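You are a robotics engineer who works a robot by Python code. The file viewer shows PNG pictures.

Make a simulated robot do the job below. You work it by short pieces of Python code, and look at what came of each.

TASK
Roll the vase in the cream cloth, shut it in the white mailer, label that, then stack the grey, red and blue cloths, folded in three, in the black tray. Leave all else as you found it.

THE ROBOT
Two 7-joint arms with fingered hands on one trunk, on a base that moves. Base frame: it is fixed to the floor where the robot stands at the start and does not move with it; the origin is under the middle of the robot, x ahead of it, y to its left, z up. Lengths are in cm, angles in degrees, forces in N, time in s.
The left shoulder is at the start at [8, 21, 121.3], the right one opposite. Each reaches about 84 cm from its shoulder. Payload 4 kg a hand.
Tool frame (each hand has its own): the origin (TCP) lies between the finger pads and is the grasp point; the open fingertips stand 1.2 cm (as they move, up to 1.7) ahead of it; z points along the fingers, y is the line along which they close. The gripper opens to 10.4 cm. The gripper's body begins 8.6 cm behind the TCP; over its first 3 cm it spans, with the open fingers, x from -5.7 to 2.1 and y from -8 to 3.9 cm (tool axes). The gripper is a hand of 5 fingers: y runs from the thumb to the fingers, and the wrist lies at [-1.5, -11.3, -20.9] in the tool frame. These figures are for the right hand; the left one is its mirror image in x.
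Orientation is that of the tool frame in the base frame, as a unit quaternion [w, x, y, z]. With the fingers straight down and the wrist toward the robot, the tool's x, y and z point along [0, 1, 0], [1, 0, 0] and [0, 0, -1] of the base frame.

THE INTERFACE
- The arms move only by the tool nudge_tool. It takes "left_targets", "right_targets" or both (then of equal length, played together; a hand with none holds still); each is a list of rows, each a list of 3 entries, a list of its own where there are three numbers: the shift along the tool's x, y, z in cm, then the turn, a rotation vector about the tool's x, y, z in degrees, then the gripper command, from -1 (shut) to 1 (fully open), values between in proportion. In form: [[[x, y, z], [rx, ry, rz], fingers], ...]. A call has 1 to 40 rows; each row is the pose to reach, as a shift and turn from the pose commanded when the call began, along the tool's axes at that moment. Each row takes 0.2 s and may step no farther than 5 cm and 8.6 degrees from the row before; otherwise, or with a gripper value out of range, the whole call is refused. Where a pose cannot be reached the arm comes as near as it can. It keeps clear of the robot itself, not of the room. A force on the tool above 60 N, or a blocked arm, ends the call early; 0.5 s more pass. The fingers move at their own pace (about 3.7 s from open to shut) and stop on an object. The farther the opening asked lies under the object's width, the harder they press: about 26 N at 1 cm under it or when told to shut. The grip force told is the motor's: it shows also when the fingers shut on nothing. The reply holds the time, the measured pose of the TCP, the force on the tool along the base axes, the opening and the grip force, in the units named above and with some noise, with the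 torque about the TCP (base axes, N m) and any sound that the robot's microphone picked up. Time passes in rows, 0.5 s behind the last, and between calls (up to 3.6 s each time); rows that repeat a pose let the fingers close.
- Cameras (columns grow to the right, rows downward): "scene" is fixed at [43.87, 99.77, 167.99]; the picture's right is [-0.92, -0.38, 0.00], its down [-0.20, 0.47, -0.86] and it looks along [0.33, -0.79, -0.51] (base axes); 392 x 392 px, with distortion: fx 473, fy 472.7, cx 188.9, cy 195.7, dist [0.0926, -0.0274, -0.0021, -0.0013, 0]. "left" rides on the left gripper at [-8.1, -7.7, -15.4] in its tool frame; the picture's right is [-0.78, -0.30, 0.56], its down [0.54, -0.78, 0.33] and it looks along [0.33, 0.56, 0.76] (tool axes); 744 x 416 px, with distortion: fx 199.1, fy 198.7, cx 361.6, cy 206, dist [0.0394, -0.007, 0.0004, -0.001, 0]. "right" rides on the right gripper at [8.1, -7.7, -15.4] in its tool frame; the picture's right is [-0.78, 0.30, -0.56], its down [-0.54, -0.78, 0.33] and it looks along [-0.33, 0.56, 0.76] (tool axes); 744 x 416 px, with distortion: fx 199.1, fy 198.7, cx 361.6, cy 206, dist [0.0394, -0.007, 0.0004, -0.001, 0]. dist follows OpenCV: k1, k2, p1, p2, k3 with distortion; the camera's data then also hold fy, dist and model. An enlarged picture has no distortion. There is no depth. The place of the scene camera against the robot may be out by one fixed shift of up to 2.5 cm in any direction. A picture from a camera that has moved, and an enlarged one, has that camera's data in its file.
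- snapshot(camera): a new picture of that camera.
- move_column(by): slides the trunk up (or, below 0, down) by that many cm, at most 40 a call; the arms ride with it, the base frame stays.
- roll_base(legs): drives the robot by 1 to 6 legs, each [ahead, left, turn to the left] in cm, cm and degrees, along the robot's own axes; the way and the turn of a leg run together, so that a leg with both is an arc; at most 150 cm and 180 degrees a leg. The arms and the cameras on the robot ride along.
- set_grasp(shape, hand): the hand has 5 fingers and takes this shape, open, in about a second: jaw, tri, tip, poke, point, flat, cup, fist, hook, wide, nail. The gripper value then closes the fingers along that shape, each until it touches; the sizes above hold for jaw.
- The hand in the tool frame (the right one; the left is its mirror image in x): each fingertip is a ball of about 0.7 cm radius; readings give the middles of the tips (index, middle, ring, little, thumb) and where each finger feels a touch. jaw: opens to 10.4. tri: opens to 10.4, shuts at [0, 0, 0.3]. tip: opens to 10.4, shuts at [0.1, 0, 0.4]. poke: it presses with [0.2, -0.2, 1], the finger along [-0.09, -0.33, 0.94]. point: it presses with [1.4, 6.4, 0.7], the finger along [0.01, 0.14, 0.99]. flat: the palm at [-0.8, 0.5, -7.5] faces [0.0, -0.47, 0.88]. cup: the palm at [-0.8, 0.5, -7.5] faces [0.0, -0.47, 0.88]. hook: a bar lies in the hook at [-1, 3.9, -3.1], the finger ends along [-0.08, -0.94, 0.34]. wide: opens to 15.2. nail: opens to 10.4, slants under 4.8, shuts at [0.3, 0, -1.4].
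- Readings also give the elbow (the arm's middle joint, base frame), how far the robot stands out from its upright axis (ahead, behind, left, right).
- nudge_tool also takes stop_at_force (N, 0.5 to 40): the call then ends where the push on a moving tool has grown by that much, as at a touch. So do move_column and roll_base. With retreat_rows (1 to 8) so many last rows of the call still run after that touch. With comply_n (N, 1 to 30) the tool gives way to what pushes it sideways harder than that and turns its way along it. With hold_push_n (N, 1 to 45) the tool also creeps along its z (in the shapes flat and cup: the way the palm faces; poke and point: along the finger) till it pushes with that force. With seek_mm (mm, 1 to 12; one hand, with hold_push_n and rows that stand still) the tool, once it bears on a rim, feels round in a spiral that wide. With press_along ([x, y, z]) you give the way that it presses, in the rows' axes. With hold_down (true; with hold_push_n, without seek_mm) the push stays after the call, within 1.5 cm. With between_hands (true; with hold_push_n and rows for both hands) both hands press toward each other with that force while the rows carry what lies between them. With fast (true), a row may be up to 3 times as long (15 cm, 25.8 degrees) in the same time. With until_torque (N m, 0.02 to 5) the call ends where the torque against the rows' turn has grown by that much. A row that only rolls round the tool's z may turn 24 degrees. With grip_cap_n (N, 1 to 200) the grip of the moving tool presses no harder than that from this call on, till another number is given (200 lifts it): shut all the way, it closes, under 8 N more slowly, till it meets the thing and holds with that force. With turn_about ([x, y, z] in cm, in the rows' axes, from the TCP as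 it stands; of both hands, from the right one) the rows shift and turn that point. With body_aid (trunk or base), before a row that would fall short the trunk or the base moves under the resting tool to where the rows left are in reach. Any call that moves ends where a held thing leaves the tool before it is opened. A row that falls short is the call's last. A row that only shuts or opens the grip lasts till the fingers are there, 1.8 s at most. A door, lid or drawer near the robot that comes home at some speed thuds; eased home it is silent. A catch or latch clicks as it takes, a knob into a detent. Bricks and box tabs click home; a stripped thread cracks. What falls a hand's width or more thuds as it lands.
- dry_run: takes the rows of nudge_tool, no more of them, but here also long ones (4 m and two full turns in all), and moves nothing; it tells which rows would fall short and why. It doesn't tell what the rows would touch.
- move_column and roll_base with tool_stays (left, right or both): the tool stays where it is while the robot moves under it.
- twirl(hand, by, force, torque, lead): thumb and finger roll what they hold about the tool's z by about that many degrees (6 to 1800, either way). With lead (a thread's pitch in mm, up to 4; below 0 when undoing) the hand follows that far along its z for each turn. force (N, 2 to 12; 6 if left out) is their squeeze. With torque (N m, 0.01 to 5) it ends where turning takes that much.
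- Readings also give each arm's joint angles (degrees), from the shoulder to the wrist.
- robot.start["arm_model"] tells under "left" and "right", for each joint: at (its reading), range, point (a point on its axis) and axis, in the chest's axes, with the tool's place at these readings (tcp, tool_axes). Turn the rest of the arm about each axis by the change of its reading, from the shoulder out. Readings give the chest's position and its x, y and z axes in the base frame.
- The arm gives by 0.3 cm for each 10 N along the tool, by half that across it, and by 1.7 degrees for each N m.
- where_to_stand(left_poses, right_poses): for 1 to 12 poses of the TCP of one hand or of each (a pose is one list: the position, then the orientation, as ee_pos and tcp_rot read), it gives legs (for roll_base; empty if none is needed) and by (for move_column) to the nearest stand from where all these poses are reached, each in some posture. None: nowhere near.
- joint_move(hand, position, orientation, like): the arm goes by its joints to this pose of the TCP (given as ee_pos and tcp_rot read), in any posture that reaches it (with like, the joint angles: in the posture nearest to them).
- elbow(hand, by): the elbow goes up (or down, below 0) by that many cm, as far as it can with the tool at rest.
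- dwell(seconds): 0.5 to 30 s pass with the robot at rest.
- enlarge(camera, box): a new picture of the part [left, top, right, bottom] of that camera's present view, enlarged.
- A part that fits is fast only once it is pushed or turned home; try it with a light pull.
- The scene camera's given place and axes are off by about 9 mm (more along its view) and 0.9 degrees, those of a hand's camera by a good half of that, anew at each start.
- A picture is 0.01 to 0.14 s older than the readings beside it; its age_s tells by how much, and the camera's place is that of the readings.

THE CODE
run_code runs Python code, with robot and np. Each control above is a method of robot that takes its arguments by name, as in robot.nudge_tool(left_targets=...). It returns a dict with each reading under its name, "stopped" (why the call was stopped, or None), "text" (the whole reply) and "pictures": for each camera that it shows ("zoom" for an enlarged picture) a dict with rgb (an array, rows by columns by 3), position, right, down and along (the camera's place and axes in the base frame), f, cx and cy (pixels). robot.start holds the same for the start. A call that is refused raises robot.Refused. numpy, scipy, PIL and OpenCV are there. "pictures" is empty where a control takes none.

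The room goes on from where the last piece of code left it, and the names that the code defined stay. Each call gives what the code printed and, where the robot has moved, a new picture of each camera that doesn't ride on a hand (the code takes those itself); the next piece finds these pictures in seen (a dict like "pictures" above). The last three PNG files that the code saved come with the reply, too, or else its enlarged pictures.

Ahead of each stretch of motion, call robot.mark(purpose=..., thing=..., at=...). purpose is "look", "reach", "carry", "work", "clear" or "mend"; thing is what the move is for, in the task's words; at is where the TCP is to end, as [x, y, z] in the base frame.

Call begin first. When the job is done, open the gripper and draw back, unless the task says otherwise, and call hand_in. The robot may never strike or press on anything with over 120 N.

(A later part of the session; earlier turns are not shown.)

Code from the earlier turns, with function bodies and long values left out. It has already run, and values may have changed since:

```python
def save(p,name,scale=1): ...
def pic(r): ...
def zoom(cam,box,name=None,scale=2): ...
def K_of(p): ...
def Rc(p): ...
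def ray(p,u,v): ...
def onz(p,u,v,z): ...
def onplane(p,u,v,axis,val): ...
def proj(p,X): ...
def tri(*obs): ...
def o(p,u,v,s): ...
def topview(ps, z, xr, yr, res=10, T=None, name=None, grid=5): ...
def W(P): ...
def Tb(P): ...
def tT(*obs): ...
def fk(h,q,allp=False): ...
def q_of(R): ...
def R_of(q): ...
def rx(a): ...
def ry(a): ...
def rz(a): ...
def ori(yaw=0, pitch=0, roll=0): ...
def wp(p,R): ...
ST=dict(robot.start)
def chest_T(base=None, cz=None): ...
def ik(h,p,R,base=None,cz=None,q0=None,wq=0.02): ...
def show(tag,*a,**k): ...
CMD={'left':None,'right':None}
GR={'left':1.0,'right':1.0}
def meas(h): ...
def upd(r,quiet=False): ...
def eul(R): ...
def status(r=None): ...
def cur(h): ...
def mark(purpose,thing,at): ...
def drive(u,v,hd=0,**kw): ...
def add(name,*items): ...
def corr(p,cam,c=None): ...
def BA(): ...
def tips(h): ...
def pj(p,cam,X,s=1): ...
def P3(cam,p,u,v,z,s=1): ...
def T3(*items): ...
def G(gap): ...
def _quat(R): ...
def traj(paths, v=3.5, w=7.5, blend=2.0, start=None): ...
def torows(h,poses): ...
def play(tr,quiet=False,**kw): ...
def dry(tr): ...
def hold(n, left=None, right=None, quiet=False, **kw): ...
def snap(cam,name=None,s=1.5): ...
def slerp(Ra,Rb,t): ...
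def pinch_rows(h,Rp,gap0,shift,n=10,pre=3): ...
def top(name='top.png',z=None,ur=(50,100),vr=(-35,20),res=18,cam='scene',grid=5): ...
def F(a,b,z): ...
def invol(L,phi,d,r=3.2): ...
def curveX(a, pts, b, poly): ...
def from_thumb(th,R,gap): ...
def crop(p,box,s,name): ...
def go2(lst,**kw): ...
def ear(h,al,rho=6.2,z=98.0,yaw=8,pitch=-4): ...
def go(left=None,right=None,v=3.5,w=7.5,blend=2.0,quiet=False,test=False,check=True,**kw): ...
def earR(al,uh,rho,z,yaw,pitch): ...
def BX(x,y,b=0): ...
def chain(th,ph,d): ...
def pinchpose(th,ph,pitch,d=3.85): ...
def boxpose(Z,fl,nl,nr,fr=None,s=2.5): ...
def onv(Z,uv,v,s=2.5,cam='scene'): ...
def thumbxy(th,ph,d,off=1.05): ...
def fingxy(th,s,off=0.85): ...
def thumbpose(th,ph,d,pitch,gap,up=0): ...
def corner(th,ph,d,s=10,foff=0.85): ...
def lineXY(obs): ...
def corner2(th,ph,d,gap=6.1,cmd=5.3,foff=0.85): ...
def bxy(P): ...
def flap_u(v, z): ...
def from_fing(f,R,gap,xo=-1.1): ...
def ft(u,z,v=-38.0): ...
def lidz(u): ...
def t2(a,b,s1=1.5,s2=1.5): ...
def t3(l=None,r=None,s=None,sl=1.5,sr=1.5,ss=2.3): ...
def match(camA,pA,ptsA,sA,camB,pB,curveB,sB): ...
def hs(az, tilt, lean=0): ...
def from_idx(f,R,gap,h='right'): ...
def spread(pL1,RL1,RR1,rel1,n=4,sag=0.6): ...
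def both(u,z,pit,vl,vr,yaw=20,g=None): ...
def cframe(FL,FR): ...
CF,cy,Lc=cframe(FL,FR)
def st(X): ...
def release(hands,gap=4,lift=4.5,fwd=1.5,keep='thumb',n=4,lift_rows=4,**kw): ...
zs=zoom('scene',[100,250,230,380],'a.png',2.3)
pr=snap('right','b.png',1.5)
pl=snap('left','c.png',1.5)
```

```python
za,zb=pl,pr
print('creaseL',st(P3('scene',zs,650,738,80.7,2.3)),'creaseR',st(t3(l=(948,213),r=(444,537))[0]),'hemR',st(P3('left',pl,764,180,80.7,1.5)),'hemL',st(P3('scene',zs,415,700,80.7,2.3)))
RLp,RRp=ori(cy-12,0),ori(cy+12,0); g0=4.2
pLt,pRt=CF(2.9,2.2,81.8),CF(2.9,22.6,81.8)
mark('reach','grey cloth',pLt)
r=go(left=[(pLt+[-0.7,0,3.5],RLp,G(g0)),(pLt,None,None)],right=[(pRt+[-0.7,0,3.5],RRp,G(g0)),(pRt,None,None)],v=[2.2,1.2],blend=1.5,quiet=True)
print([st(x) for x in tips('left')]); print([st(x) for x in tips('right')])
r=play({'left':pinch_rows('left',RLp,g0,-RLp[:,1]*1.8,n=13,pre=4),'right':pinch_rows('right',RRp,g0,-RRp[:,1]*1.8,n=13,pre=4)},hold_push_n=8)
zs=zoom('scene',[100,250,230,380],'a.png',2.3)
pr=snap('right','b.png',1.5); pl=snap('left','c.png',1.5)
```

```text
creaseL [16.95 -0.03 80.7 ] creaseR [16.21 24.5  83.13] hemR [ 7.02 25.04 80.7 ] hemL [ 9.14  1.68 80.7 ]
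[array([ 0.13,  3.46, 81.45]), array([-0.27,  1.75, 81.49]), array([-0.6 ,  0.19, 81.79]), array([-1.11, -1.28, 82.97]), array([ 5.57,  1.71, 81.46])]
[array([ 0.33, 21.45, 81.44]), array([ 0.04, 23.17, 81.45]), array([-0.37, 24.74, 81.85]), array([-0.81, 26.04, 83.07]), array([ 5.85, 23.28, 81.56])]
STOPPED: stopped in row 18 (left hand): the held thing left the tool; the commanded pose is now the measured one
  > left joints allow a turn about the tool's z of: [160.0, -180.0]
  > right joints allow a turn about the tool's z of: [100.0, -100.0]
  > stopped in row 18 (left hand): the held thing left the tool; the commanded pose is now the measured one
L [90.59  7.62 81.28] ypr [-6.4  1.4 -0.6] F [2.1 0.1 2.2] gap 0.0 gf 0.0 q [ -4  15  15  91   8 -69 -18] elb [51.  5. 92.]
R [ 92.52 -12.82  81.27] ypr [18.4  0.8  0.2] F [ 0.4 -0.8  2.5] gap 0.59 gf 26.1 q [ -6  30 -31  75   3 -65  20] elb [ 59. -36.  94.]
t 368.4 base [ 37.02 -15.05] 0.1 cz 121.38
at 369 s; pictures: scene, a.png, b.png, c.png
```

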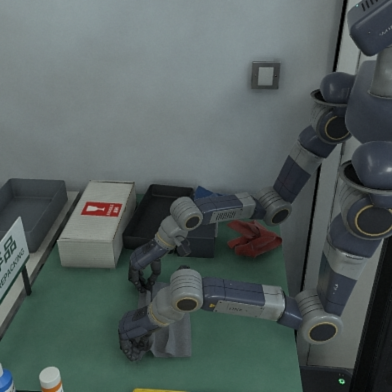

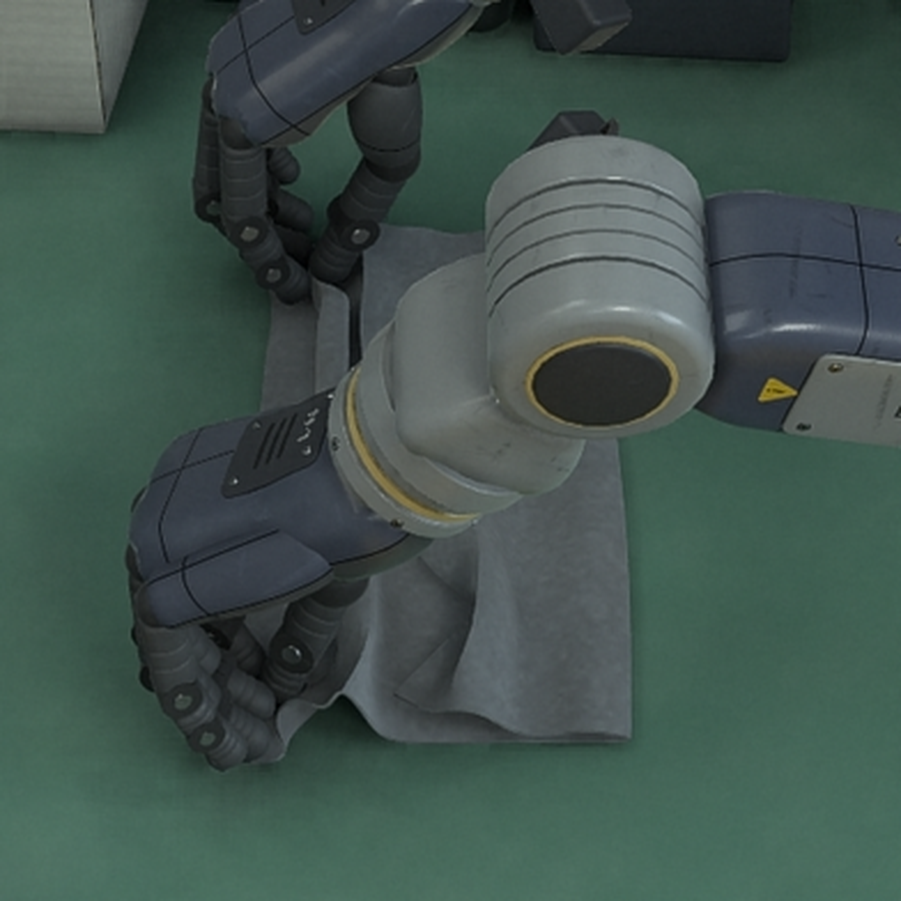

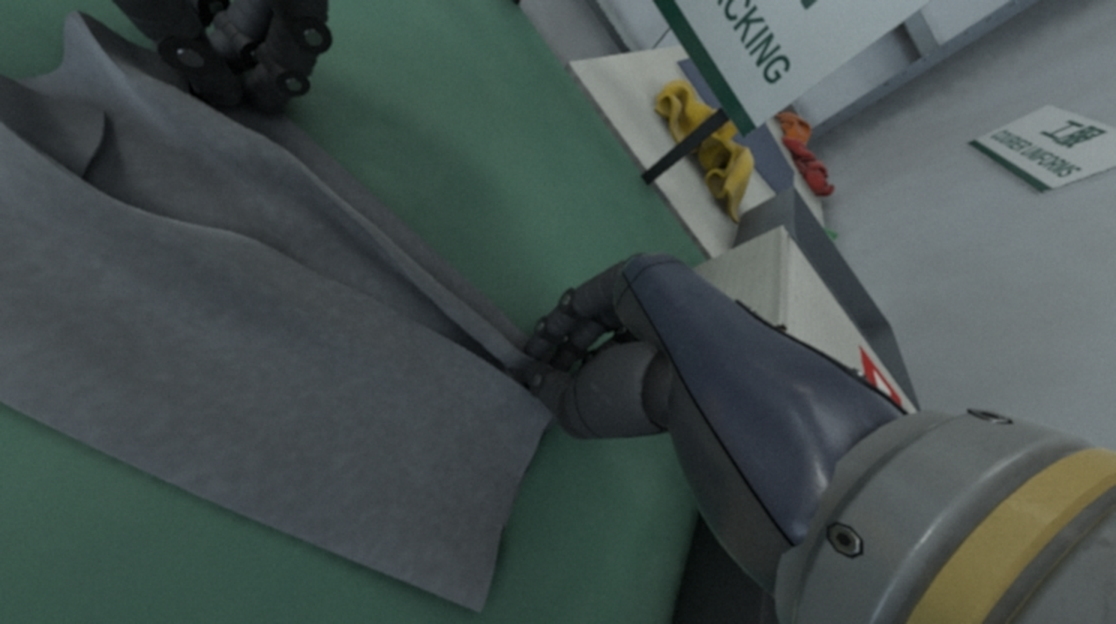

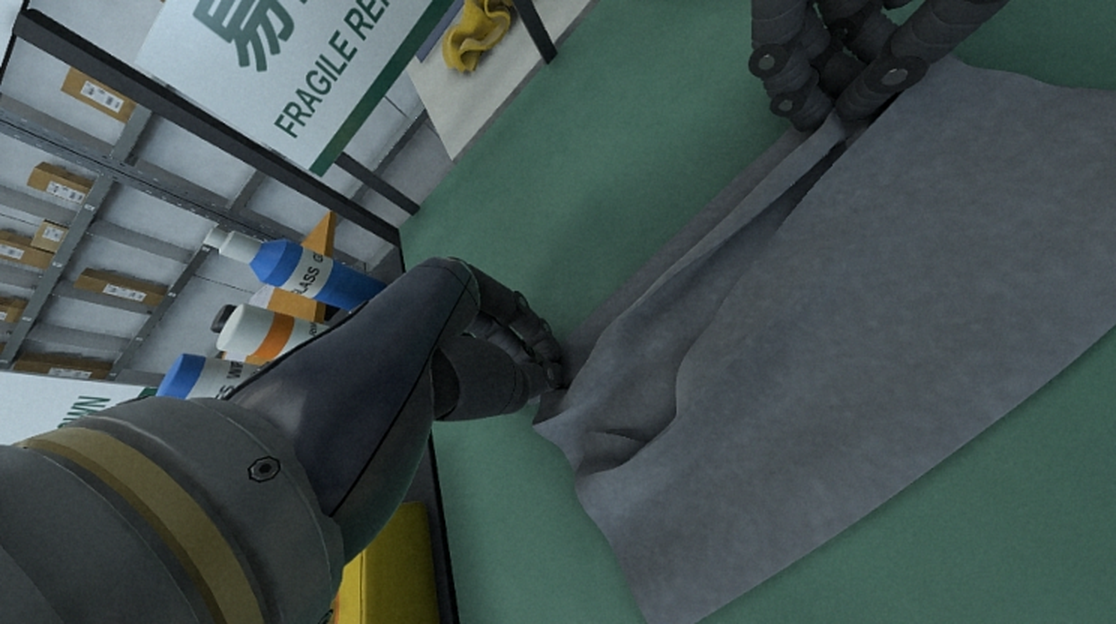

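```python
z1=zoom('scene',[122,322,176,368],'a.png',2.3)
z2=zoom('left',[470,20,640,170],'b.png',1.4)
z3=zoom('right',[300,190,420,310],'c.png',1.3)
print([st(x) for x in tips('left')]); print([st(x) for x in tips('right')]); print(ST['left_fingertips'],ST['right_fingertips'])
```

```text
[array([ 3.09,  3.04, 80.89]), array([ 3.57,  1.25, 80.92]), array([ 3.4 , -0.53, 81.16]), array([ 2.95, -1.93, 82.37]), array([ 4.47,  2.15, 80.98])]
[array([ 3.32, 21.75, 80.88]), array([ 3.2 , 23.65, 81.04]), array([ 3.18, 25.32, 81.28]), array([ 2.61, 26.76, 82.48]), array([ 4.68, 22.61, 81.25])]
[[-0.58, 1.21, 0.43], [1.07, 0.36, 0.36], [2.84, 0.15, 0.09], [4.29, 0.32, -1.13], [0.0, -0.33, 0.29]] [[0.75, 1.22, 0.41], [-1.13, 0.93, 0.24], [-2.77, 0.59, -0.01], [-4.29, 0.85, -1.21], [0.2, -0.29, 0.02]]
at 369 s; pictures: a.png, b.png, c.png
```

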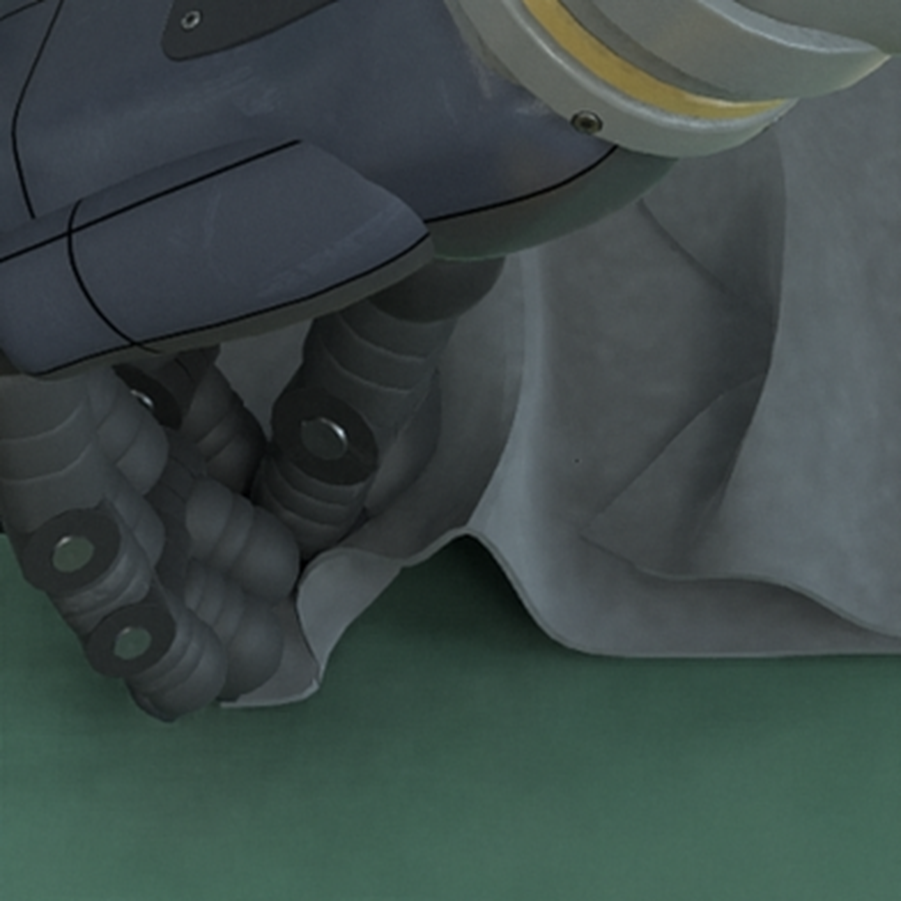

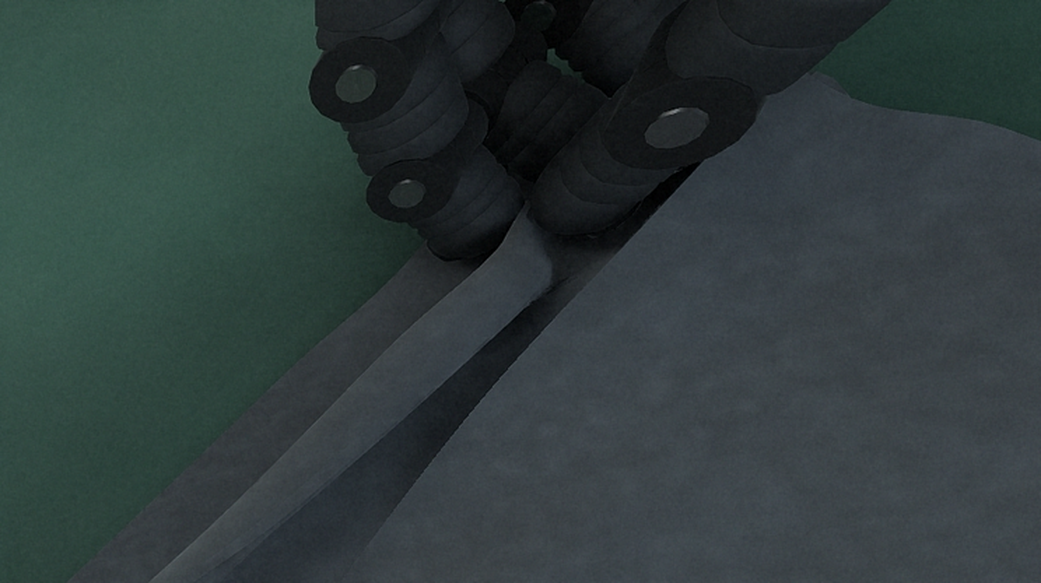

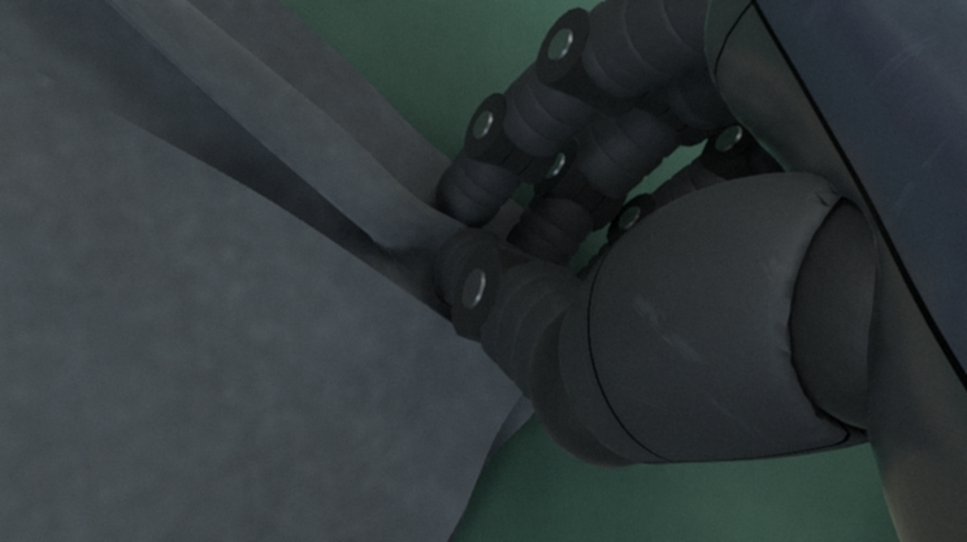

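```python
CMD['left']=CMD['right']=None
pl0,Rl0=cur('left'); pr0,Rr0=cur('right'); GR['right']=-1; GR['left']=-1
mark('mend','grey cloth',pr0+[0,0,6])
r=go(left=[(pl0+[0.8,0,1.5],None,G(1.5)),(pl0+[0,1,7],ori(-20,5),G(4))],right=[(pr0+[0,0,1.5],None,-1),(pr0+[-0.5,0,6],None,None)],v=[0.6,1.2],blend=1)
zs=zoom('scene',[100,240,230,380],'a.png',2.3)
z2=zoom('left',[420,0,744,300],'b.png',1.5)
z3=zoom('right',[250,170,450,370],'c.png',1.3)
```

```text
> left joints allow a turn about the tool's z of: [170.0, -210.0]
  > right joints allow a turn about the tool's z of: [120.0, -120.0]
L [90.61  8.59 88.1 ] ypr [-20.1   4.6   0.2] F [-0.6 -0.8  0.1] gap 3.98 gf 0.0 q [  2  21  15  96  18 -83 -34] elb [54.  6. 93.]
R [ 92.03 -12.81  87.17] ypr [18.2  0.6  0.1] F [ 0.  -0.5 -1.1] gap 0.45 gf 26.3 q [ -6  33 -30  82   5 -76  19] elb [ 60. -35.  95.]
t 371.6 base [ 37.02 -15.04] 0.1 cz 121.39
at 372 s; pictures: scene, a.png, b.png, c.png
```

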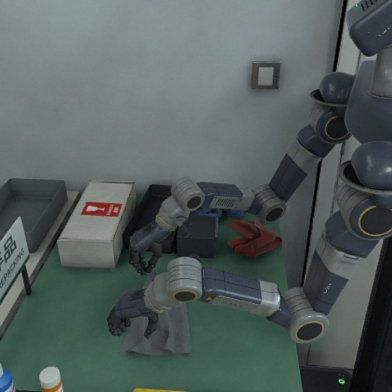

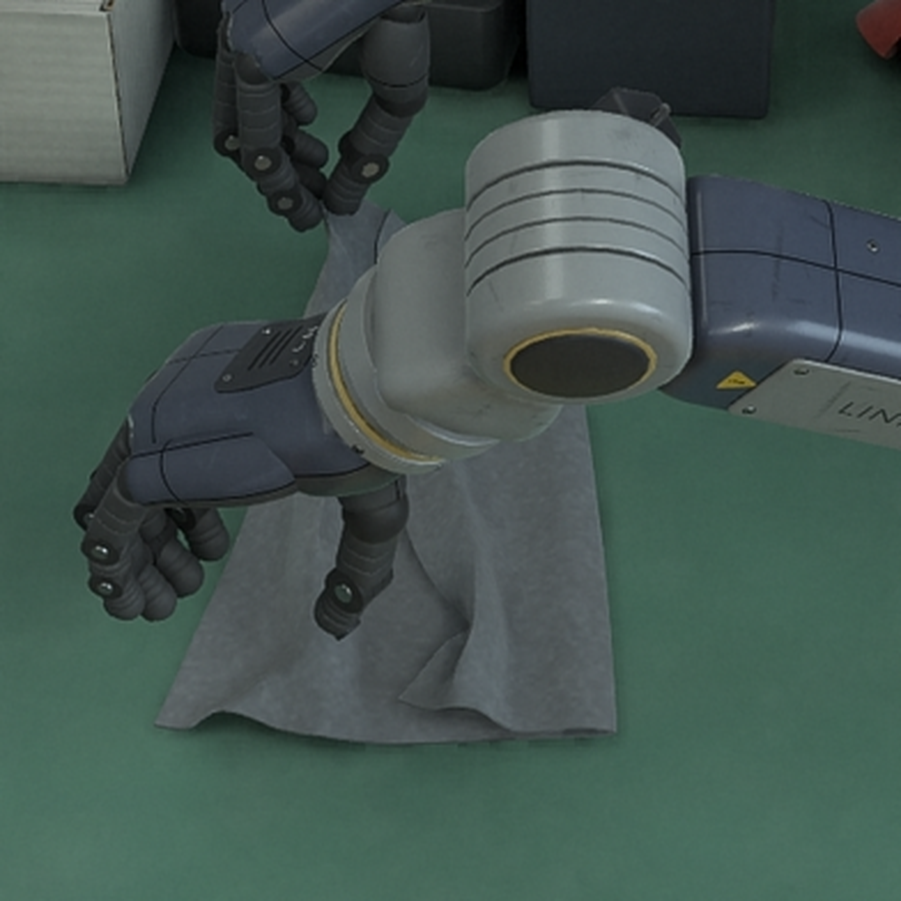

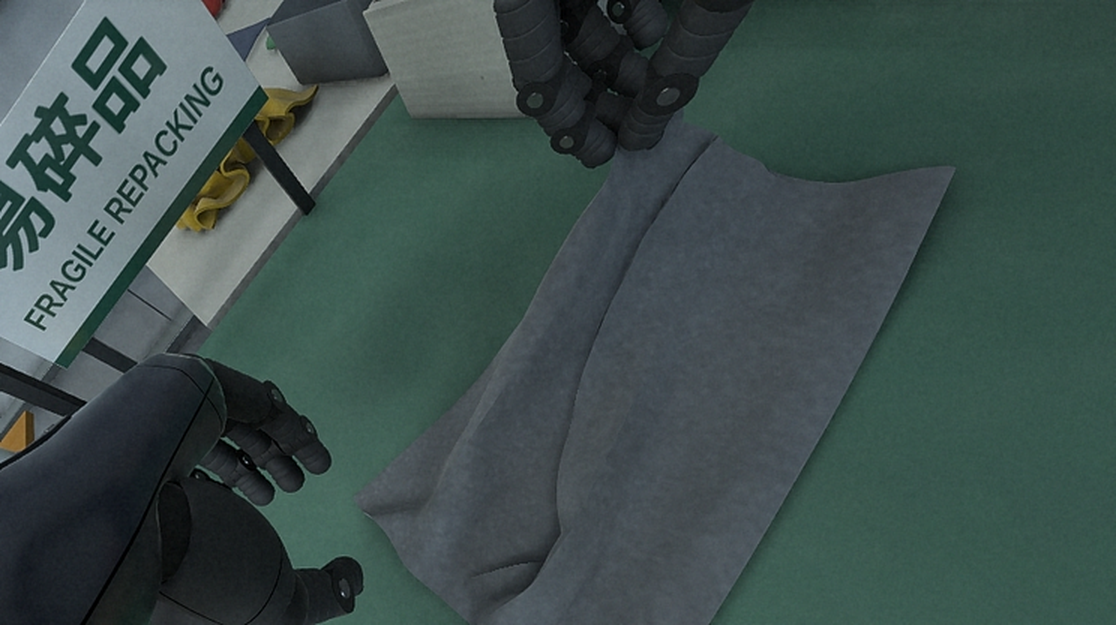

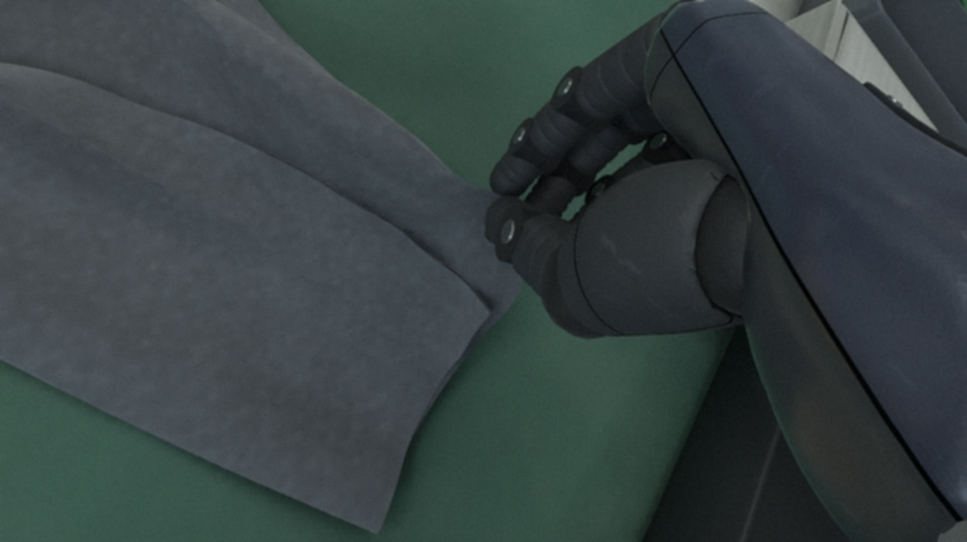

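```python
za=z2
c,e=t3(l=(356,498),s=(155,725)); print(c,e,st(c))
print(st(P3('scene',zs,340,740,80.35,2.3)),st(P3('scene',zs,400,697,80.7,2.3)),st(P3('scene',zs,215,600,80.5,2.3)))
s0,t0,_=st(c)
g0=4.8; RLp=ori(cy-8,1.5)
pLt=CF(s0+3.35,t0+1.0,81.8)
mark('reach','grey cloth',pLt)
r=go(left=[(pLt+[0,0,2.5],RLp,G(g0)),(pLt,None,None)],v=[2.0,1.2],blend=1.5,quiet=True)
print([st(x) for x in tips('left')])
r=play({'left':pinch_rows('left',RLp,g0,[0,0,0],n=17,pre=5)},hold_push_n=10)
print(ST['left_fingertips'])
z1=zoom('scene',[116,318,176,368],'a.png',2.3)
z2=zoom('left',[310,190,440,320],'b.png',1.3)
z3=zoom('right',[60,0,260,160],'c.png',1.3)
```

```text
[95.01  8.33 80.16] [0.04, 0.04] [-0.31  1.96 80.16]
[ 6.4   1.   80.35] [ 8.47  2.6  80.7 ] [ 1.33  7.5  80.5 ]
[array([ 0.16,  3.96, 81.26]), array([-0.16,  2.34, 81.26]), array([-0.41,  0.57, 81.56]), array([-0.75, -0.74, 82.76]), array([ 6.26,  2.44, 81.21])]
  > left joints allow a turn about the tool's z of: [140.0, -160.0]
L [91.95  6.92 81.27] ypr [-2.   1.9 -0.1] F [ 1.  -2.1 10.6] gap 0.53 gf 25.8 q [ -6  16  13  89   3 -67 -10] elb [52.  5. 92.]
R [ 91.97 -12.85  87.2 ] ypr [18.2  0.6  0.1] F [ 0.3 -0.2 -0.5] gap 0.45 gf 26.2 q [ -6  33 -30  82   5 -76  19] elb [ 60. -35.  95.]
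t 379.8 base [ 37.02 -15.04] 0.1 cz 121.4
[[-0.43, 1.13, 0.41], [1.25, 1.0, 0.34], [2.67, 0.63, 0.0], [4.2, 0.85, -1.15], [0.27, -0.04, -0.03]]
at 381 s; pictures: scene, a.png, b.png, c.png
```

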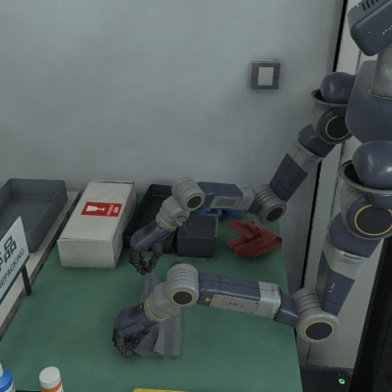

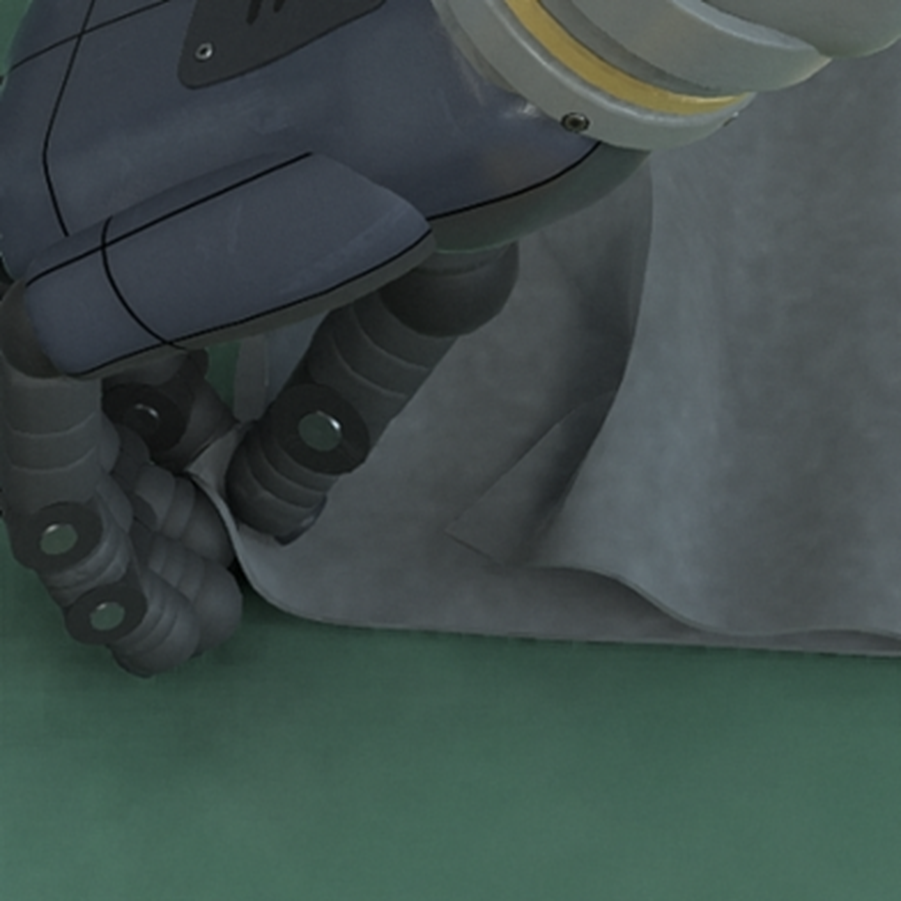

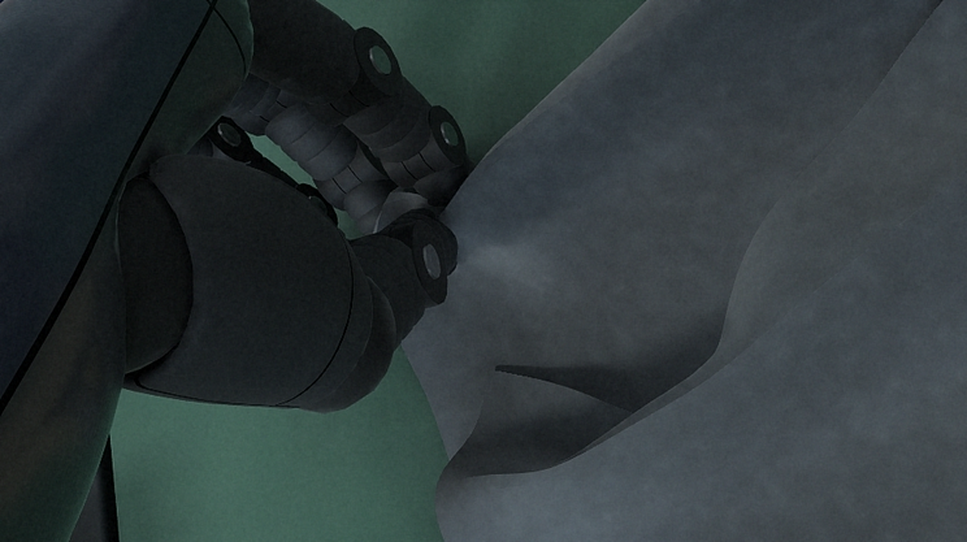

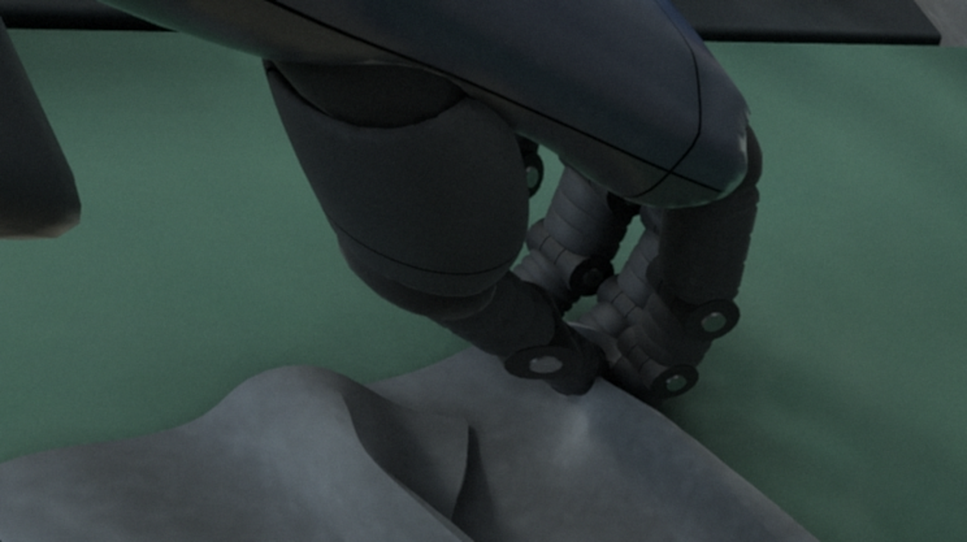

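```python
zs=zoom('scene',[115,175,205,265],'a.png',2.5)
print(ST['right_finger_gap'],ST['left_finger_gap'])
```

```text
0.45 0.53
at 381 s; pictures: a.png
```

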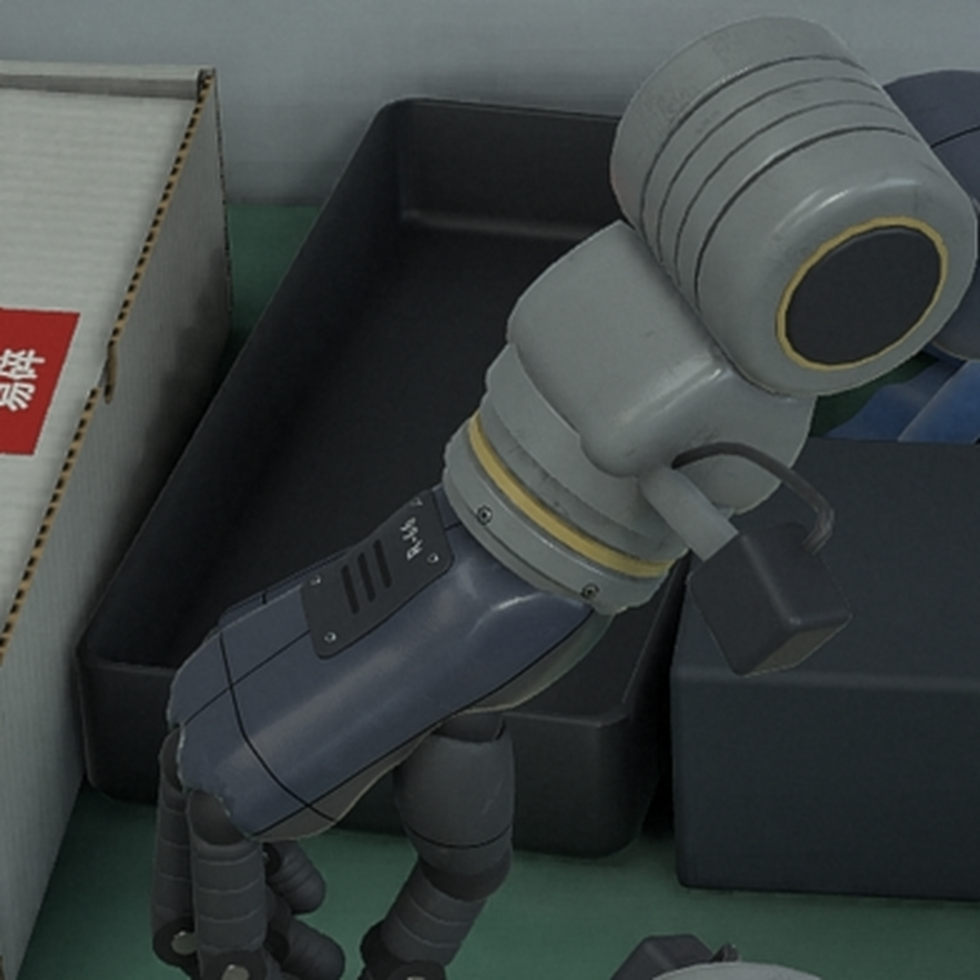

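```python
cs={k:P3('scene',zs,*p,84.9,2.5) for k,p in dict(farL=(68,662),farR=(385,97),nearL=(628,727),r2=(612,118)).items()}
for k in cs: print(k,cs[k].round(2))
print('floor far-right',P3('scene',zs,405,220,80.5,2.5).round(2))
dl=cs['farR']-cs['farL']; ds=cs['farL']-cs['nearL']; print(np.linalg.norm(dl),np.linalg.norm(ds),np.degrees(np.arctan2(dl[0],-dl[1])),np.degrees(np.arctan2(ds[1],ds[0])))
ty=np.degrees(np.arctan2(dl[0],-dl[1])); TC=(cs['nearL']+cs['farR'])/2; print(TC,ty)
def TF(x,y,z): return np.r_[(TC+rz(ty)@np.array([x,y,0]))[:2],z]
print('hands now',st(cur('left')[0]),st(cur('right')[0]))
qL=np.array(ST['left_joint angles']); qR=np.array(ST['right_joint angles'])
for x,z,p in((-4,104,15),(4.6,94.5,8),(-4.6,87,5),(1.2,82.6,0)):
    show('L','left',TF(x,10.2,z),ori(ty-24,p),None,None,qL); show('R','right',TF(x,-10.2,z),ori(ty+4,p),None,None,qR)
```

```text
farL [102.81 -30.57  84.9 ]
farR [ 99.32 -62.78  84.9 ]
nearL [ 87.04 -28.85  84.9 ]
r2 [ 91.7  -61.98  84.9 ]
floor far-right [ 98.79 -62.32  80.5 ]
32.4025995188933 15.85592086133106 -6.178764058443121 -6.214658385838825
[ 93.18 -45.82  84.9 ] -6.178764058443121
hands now [ 2.88  3.05 81.27] [ 4.85 22.69 87.27]
L [-43.  52.  -3.  75. -10. -77.  13.] err 0.0 0.0 elb [ 61.5  -9.2 101.5] wr [ 76.9 -25.7 121.3]
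R [ 41.  38.  -4. 104.  29. -94. -19.] err 0.0 0.0 elb [ 57.7 -46.8  96.5] wr [ 71.7 -56.4 121.3]
L [-39.  61.   1.  41.  -8. -58.   9.] err 0.0 0.0 elb [ 64.7  -9.9 105.3] wr [ 87.4 -27.8 113.6]
R [ 36.  41. -10.  79.  24. -77. -21.] err 0.0 0.0 elb [ 59.4 -46.9  97.5] wr [ 82.5 -57.4 113.6]
L [-44.  43.  -1.  60. -10. -63.  16.] err 0.0 0.0 elb [58.8 -6.9 98.1] wr [ 79.1 -27.3 106.9]
R [ 39.  22.  -5.  92.  23. -77. -29.] err 0.0 0.0 elb [ 52.2 -41.8  92.8] wr [ 74.3 -56.5 106.9]
L [-41.  57.   2.  29.  -9. -50.  13.] err 0.0 0.0 elb [ 63.3  -9.6 103.5] wr [ 86.4 -28.8 103.5]
R [ 37.  31. -11.  72.  21. -69. -25.] err 0.0 0.0 elb [ 56.  -44.6  94.8] wr [ 81.9 -57.2 103.5]
at 381 s; pictures: none, as the robot has not moved
```

```python
CMD['left']=CMD['right']=None; GR['left']=GR['right']=-1
pl0,Rl0=cur('left'); pr0,Rr0=cur('right')
def TK(x,z,p,yl=10.9,yr=-9.7,g=None): return (TF(x,yl,z),ori(ty-24,p),g),(TF(x,yr,z),ori(ty+1,p),g)
a=TK(-1.5,110,18); b=TK(-2.5,107,16)
L=[(pl0+[0,0.3,6.5],ori(-8,3),None),(np.array([92,5.5,100.]),ori(-16,10),None),(np.array([93,-1,109.5]),ori(-22,16),None),a[0],b[0]]
R=[(pr0+[0,0,1.0],None,None),(np.array([92,-15,100.]),ori(12,10),None),(np.array([92.5,-21.5,109.5]),ori(6,16),None),a[1],b[1]]
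mark('carry','grey cloth',b[0][0])
r=go(left=L,right=R,v=[1.2,2.0,2.0,2.3,1.0],blend=3)
zs=zoom('scene',[100,110,250,270],'a.png',2.3)
pr=snap('right','b.png',1.5); pl=snap('left','c.png',1.5)
```

```text
> left joints allow a turn about the tool's z of: [100.0, -90.0]
  > right joints allow a turn about the tool's z of: [140.0, -160.0]
L [ 91.98 -34.72 106.16] ypr [-30.1  15.    0. ] F [ 1.8 -1.7  1.2] gap 0.28 gf 26.3 q [-39  56  -7  74  -6 -79  14] elb [ 64.  -9. 103.]
R [ 89.71 -55.14 106.95] ypr [-5.  16.1  0.3] F [1.1 1.6 0.4] gap 0.45 gf 25.8 q [ 37  42  -2 104  25 -96 -15] elb [ 60. -47.  98.]
t 389.8 base [ 37.02 -15.04] 0.1 cz 121.41
at 391 s; pictures: scene, a.png, b.png, c.png
```

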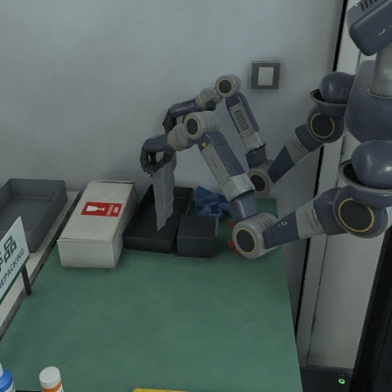

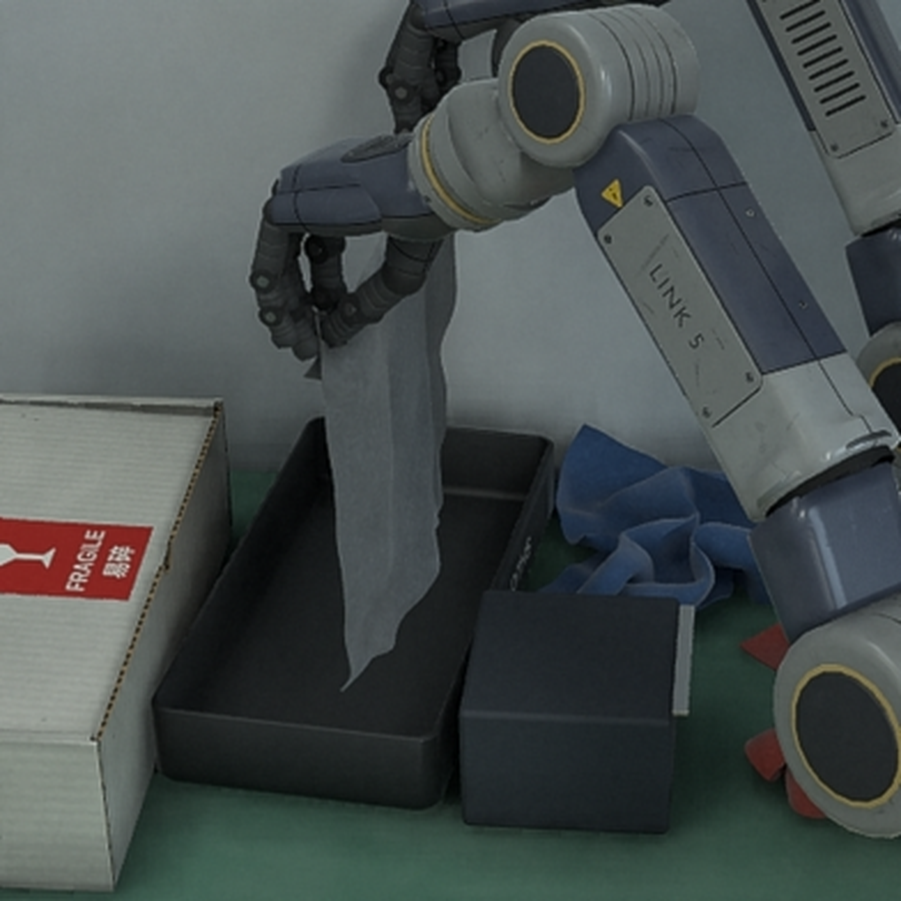

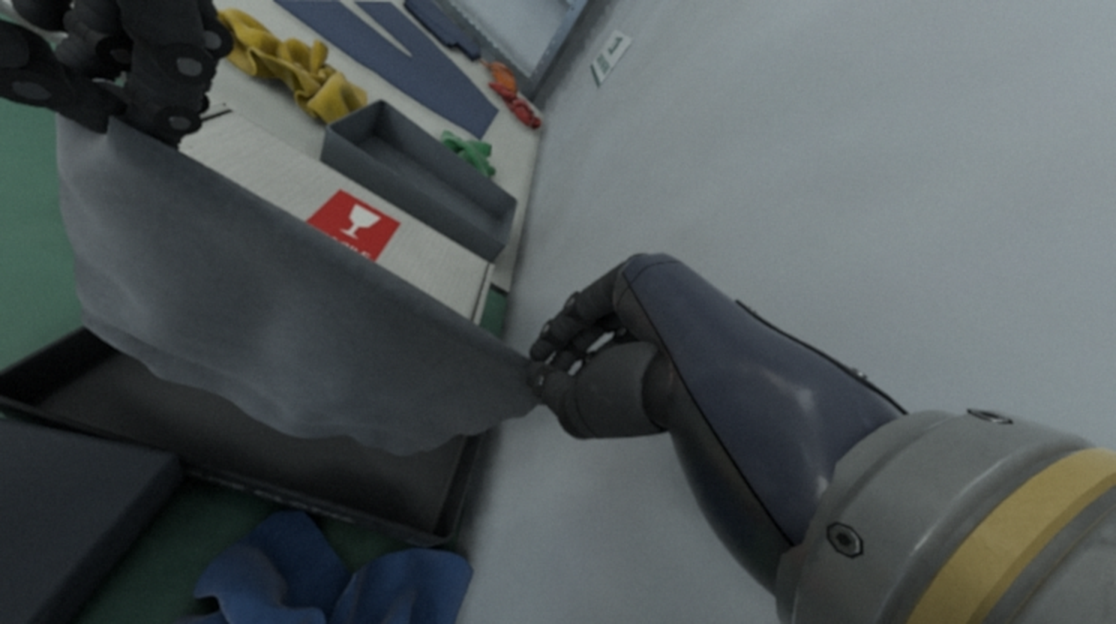

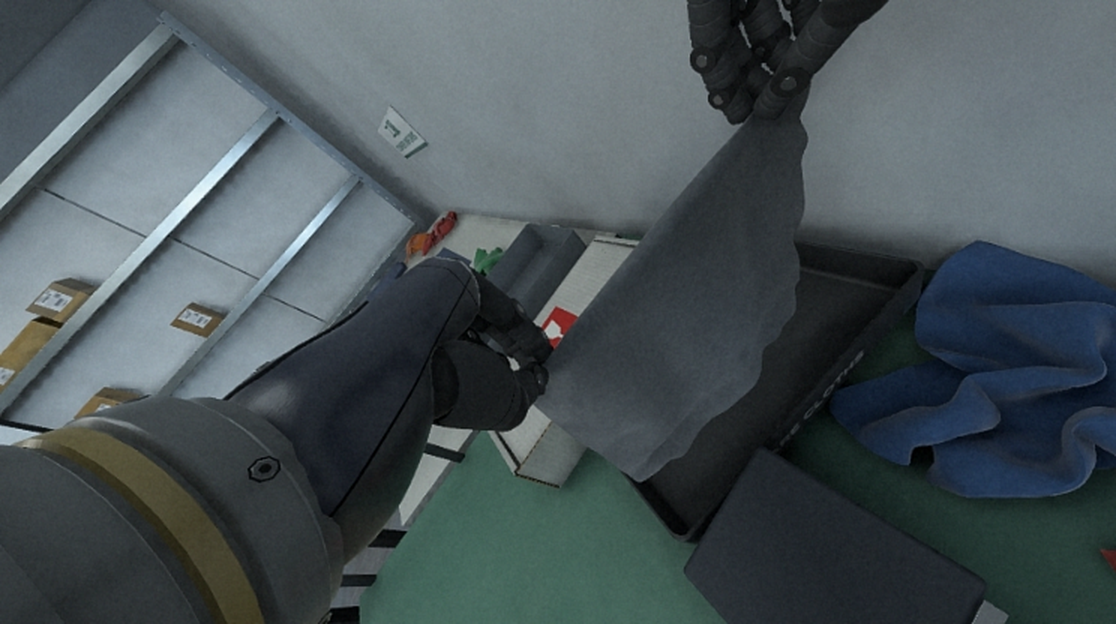

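```python
za,zb=pl,pr
def tx(X): d=rz(-ty)@(np.array(X)-TC); return np.array([d[0],d[1],X[2]]).round(2)
X,e=t3(l=(639,482),r=(84,324),s=(341,691)); print(tx(X),e)
X,e=t3(l=(639,482),s=(341,691)); print(tx(X),e)
out=match('scene',zs,[(365,662),(393,645),(402,615),(438,573)],2.3,'left',pl,[(639,482),(665,462),(690,443),(705,420),(735,402),(757,385),(765,345),(792,315),(800,265)],1.5)
print([[tx(x).tolist() for x in y] for y in out])
print(tx(meas('left')[0]),tx(meas('right')[0]))
```

```text
[-2.59 15.13 86.81] [0.33, 0.3, 0.1]
[-2.45 14.86 86.51] [0.02, 0.02]
(365, 662) [([91.5, -33.5, 86.6], 0.01), ([92.4, -40.0, 81.9], 0.44), ([95.2, -55.1, 71.5], 0.19), ([97.1, -64.9, 64.7], 0.07)]
(393, 645) [([90.7, -37.0, 85.4], 0.37), ([91.4, -42.3, 81.7], 0.01), ([92.8, -50.7, 75.9], 0.04)]
(402, 615) [([90.0, -37.0, 87.4], 0.2), ([90.6, -41.3, 84.4], 0.0), ([92.0, -50.1, 78.5], 0.02)]
(438, 573) [([89.1, -45.6, 84.6], 0.05)]
[[[-3.03, 12.11, 86.58], [-1.36, 5.66, 81.9], [3.0, -8.97, 71.5], [5.9, -18.53, 64.72]], [[-3.44, 8.49, 85.4], [-2.18, 3.29, 81.68], [0.11, -4.9, 75.94]], [[-4.09, 8.46, 87.38], [-3.03, 4.21, 84.45], [-0.7, -4.42, 78.52]], [[-4.05, -0.19, 84.61]]]
[ -2.39  10.91 106.16] [ -2.45  -9.64 106.95]
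at 391 s; pictures: none, as the robot has not moved
```

```python
za=zoom('left',[380,50,560,340],'a.png',1.5)
zb=zoom('right',[30,180,370,330],'b.png',1.5)
zs=zoom('scene',[140,140,190,240],'c.png',2.3)
```

```text
at 391 s; pictures: a.png, b.png, c.png
```

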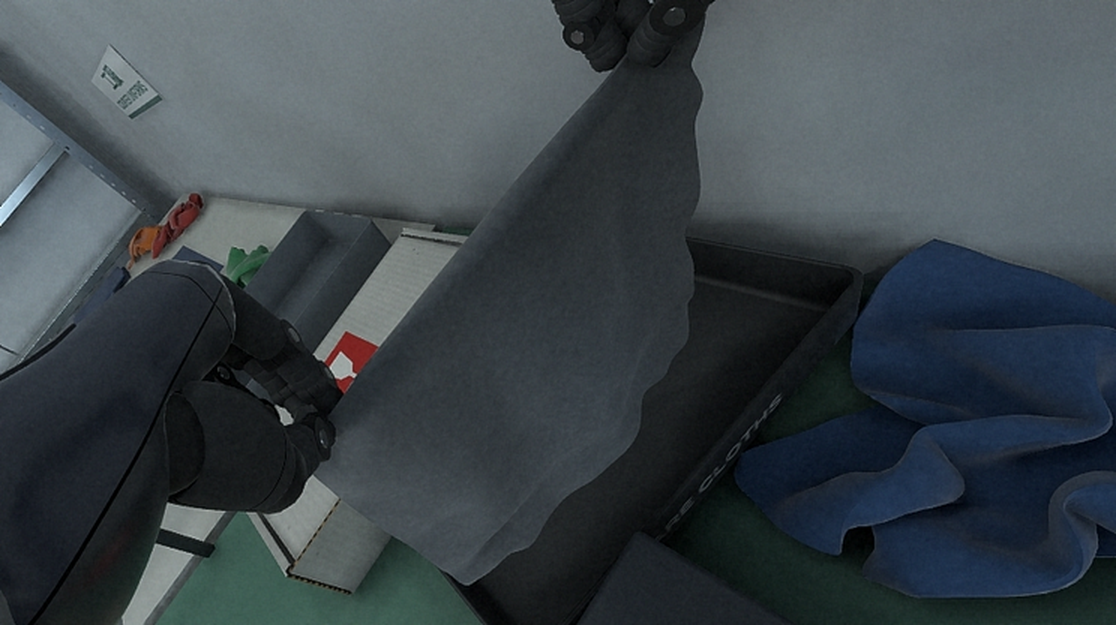

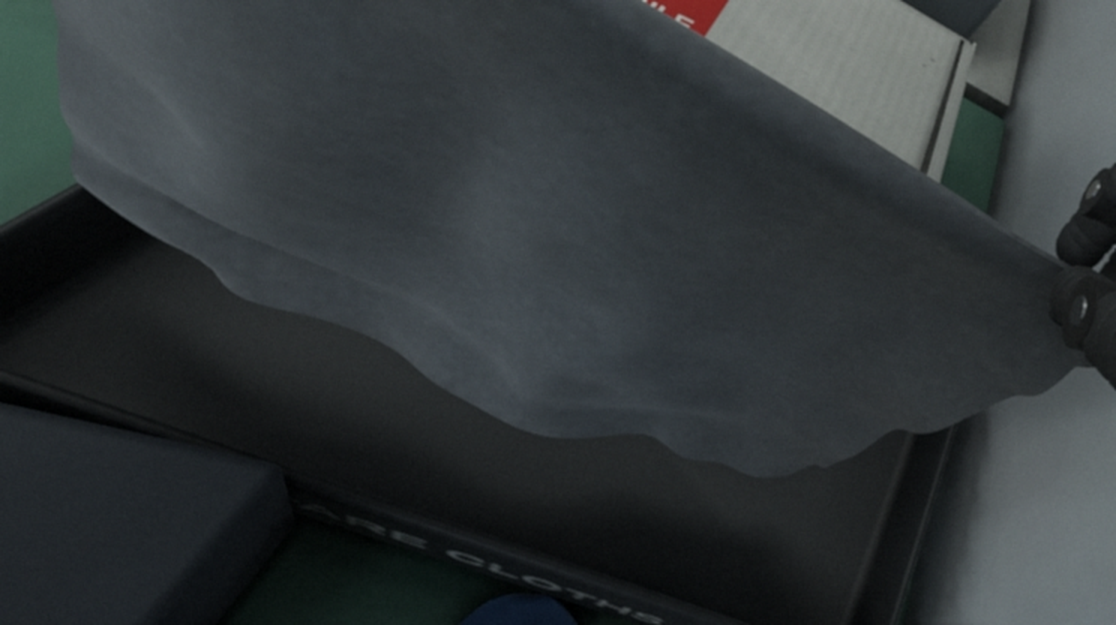

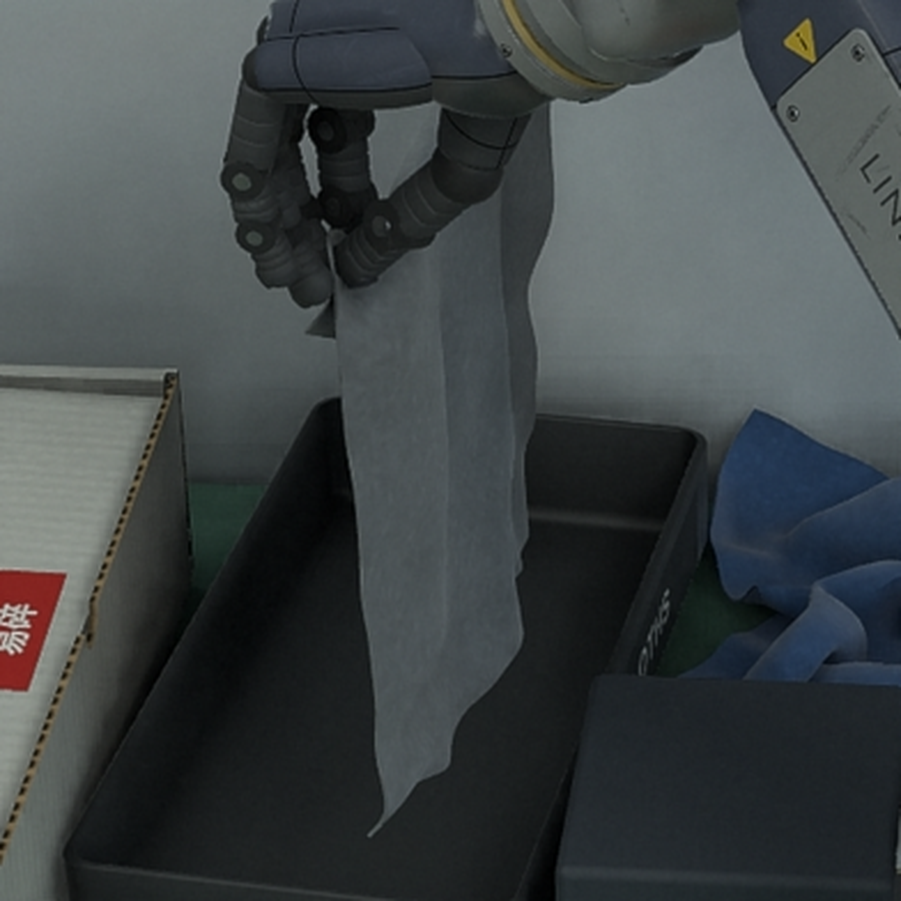

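```python
for a in (dict(l=(466,586),r=(75,180),s=(369,836)),dict(l=(528,547),r=(235,296),s=(447,767)),dict(l=(636,432),r=(545,434),s=(522,645)),dict(l=(645,393),r=(645,435),s=(517,580)),dict(l=(667,372),r=(690,463)),dict(l=(686,342),r=(765,477)),dict(l=(694,290),r=(820,467)),dict(l=(686,235),r=(895,430)),dict(l=(703,92),r=(1040,393))):
    X,e=t3(**a); print(a,tx(X),e)
```

```text
{'l': (466, 586), 'r': (75, 180), 's': (369, 836)} [-2.7  15.15 86.8 ] [0.35, 0.32, 0.1]
{'l': (528, 547), 'r': (235, 296), 's': (447, 767)} [-3.9  10.08 86.28] [0.16, 0.11, 0.09]
{'l': (636, 432), 'r': (545, 434), 's': (522, 645)} [-3.9  -0.38 84.8 ] [0.56, 0.41, 0.29]
{'l': (645, 393), 'r': (645, 435), 's': (517, 580)} [-2.98 -3.25 85.61] [0.24, 0.21, 0.28]
{'l': (667, 372), 'r': (690, 463)} [-3.49 -5.08 86.76] [0.02, 0.02]
{'l': (686, 342), 'r': (765, 477)} [-2.44 -8.34 85.1 ] [0.06, 0.06]
{'l': (694, 290), 'r': (820, 467)} [-3.31 -8.89 91.13] [0.0, 0.0]
{'l': (686, 235), 'r': (895, 430)} [-2.58 -9.98 94.82] [0.07, 0.07]
{'l': (703, 92), 'r': (1040, 393)} [ -4.08 -10.46 103.96] [0.0, 0.0]
at 391 s; pictures: none, as the robot has not moved
```

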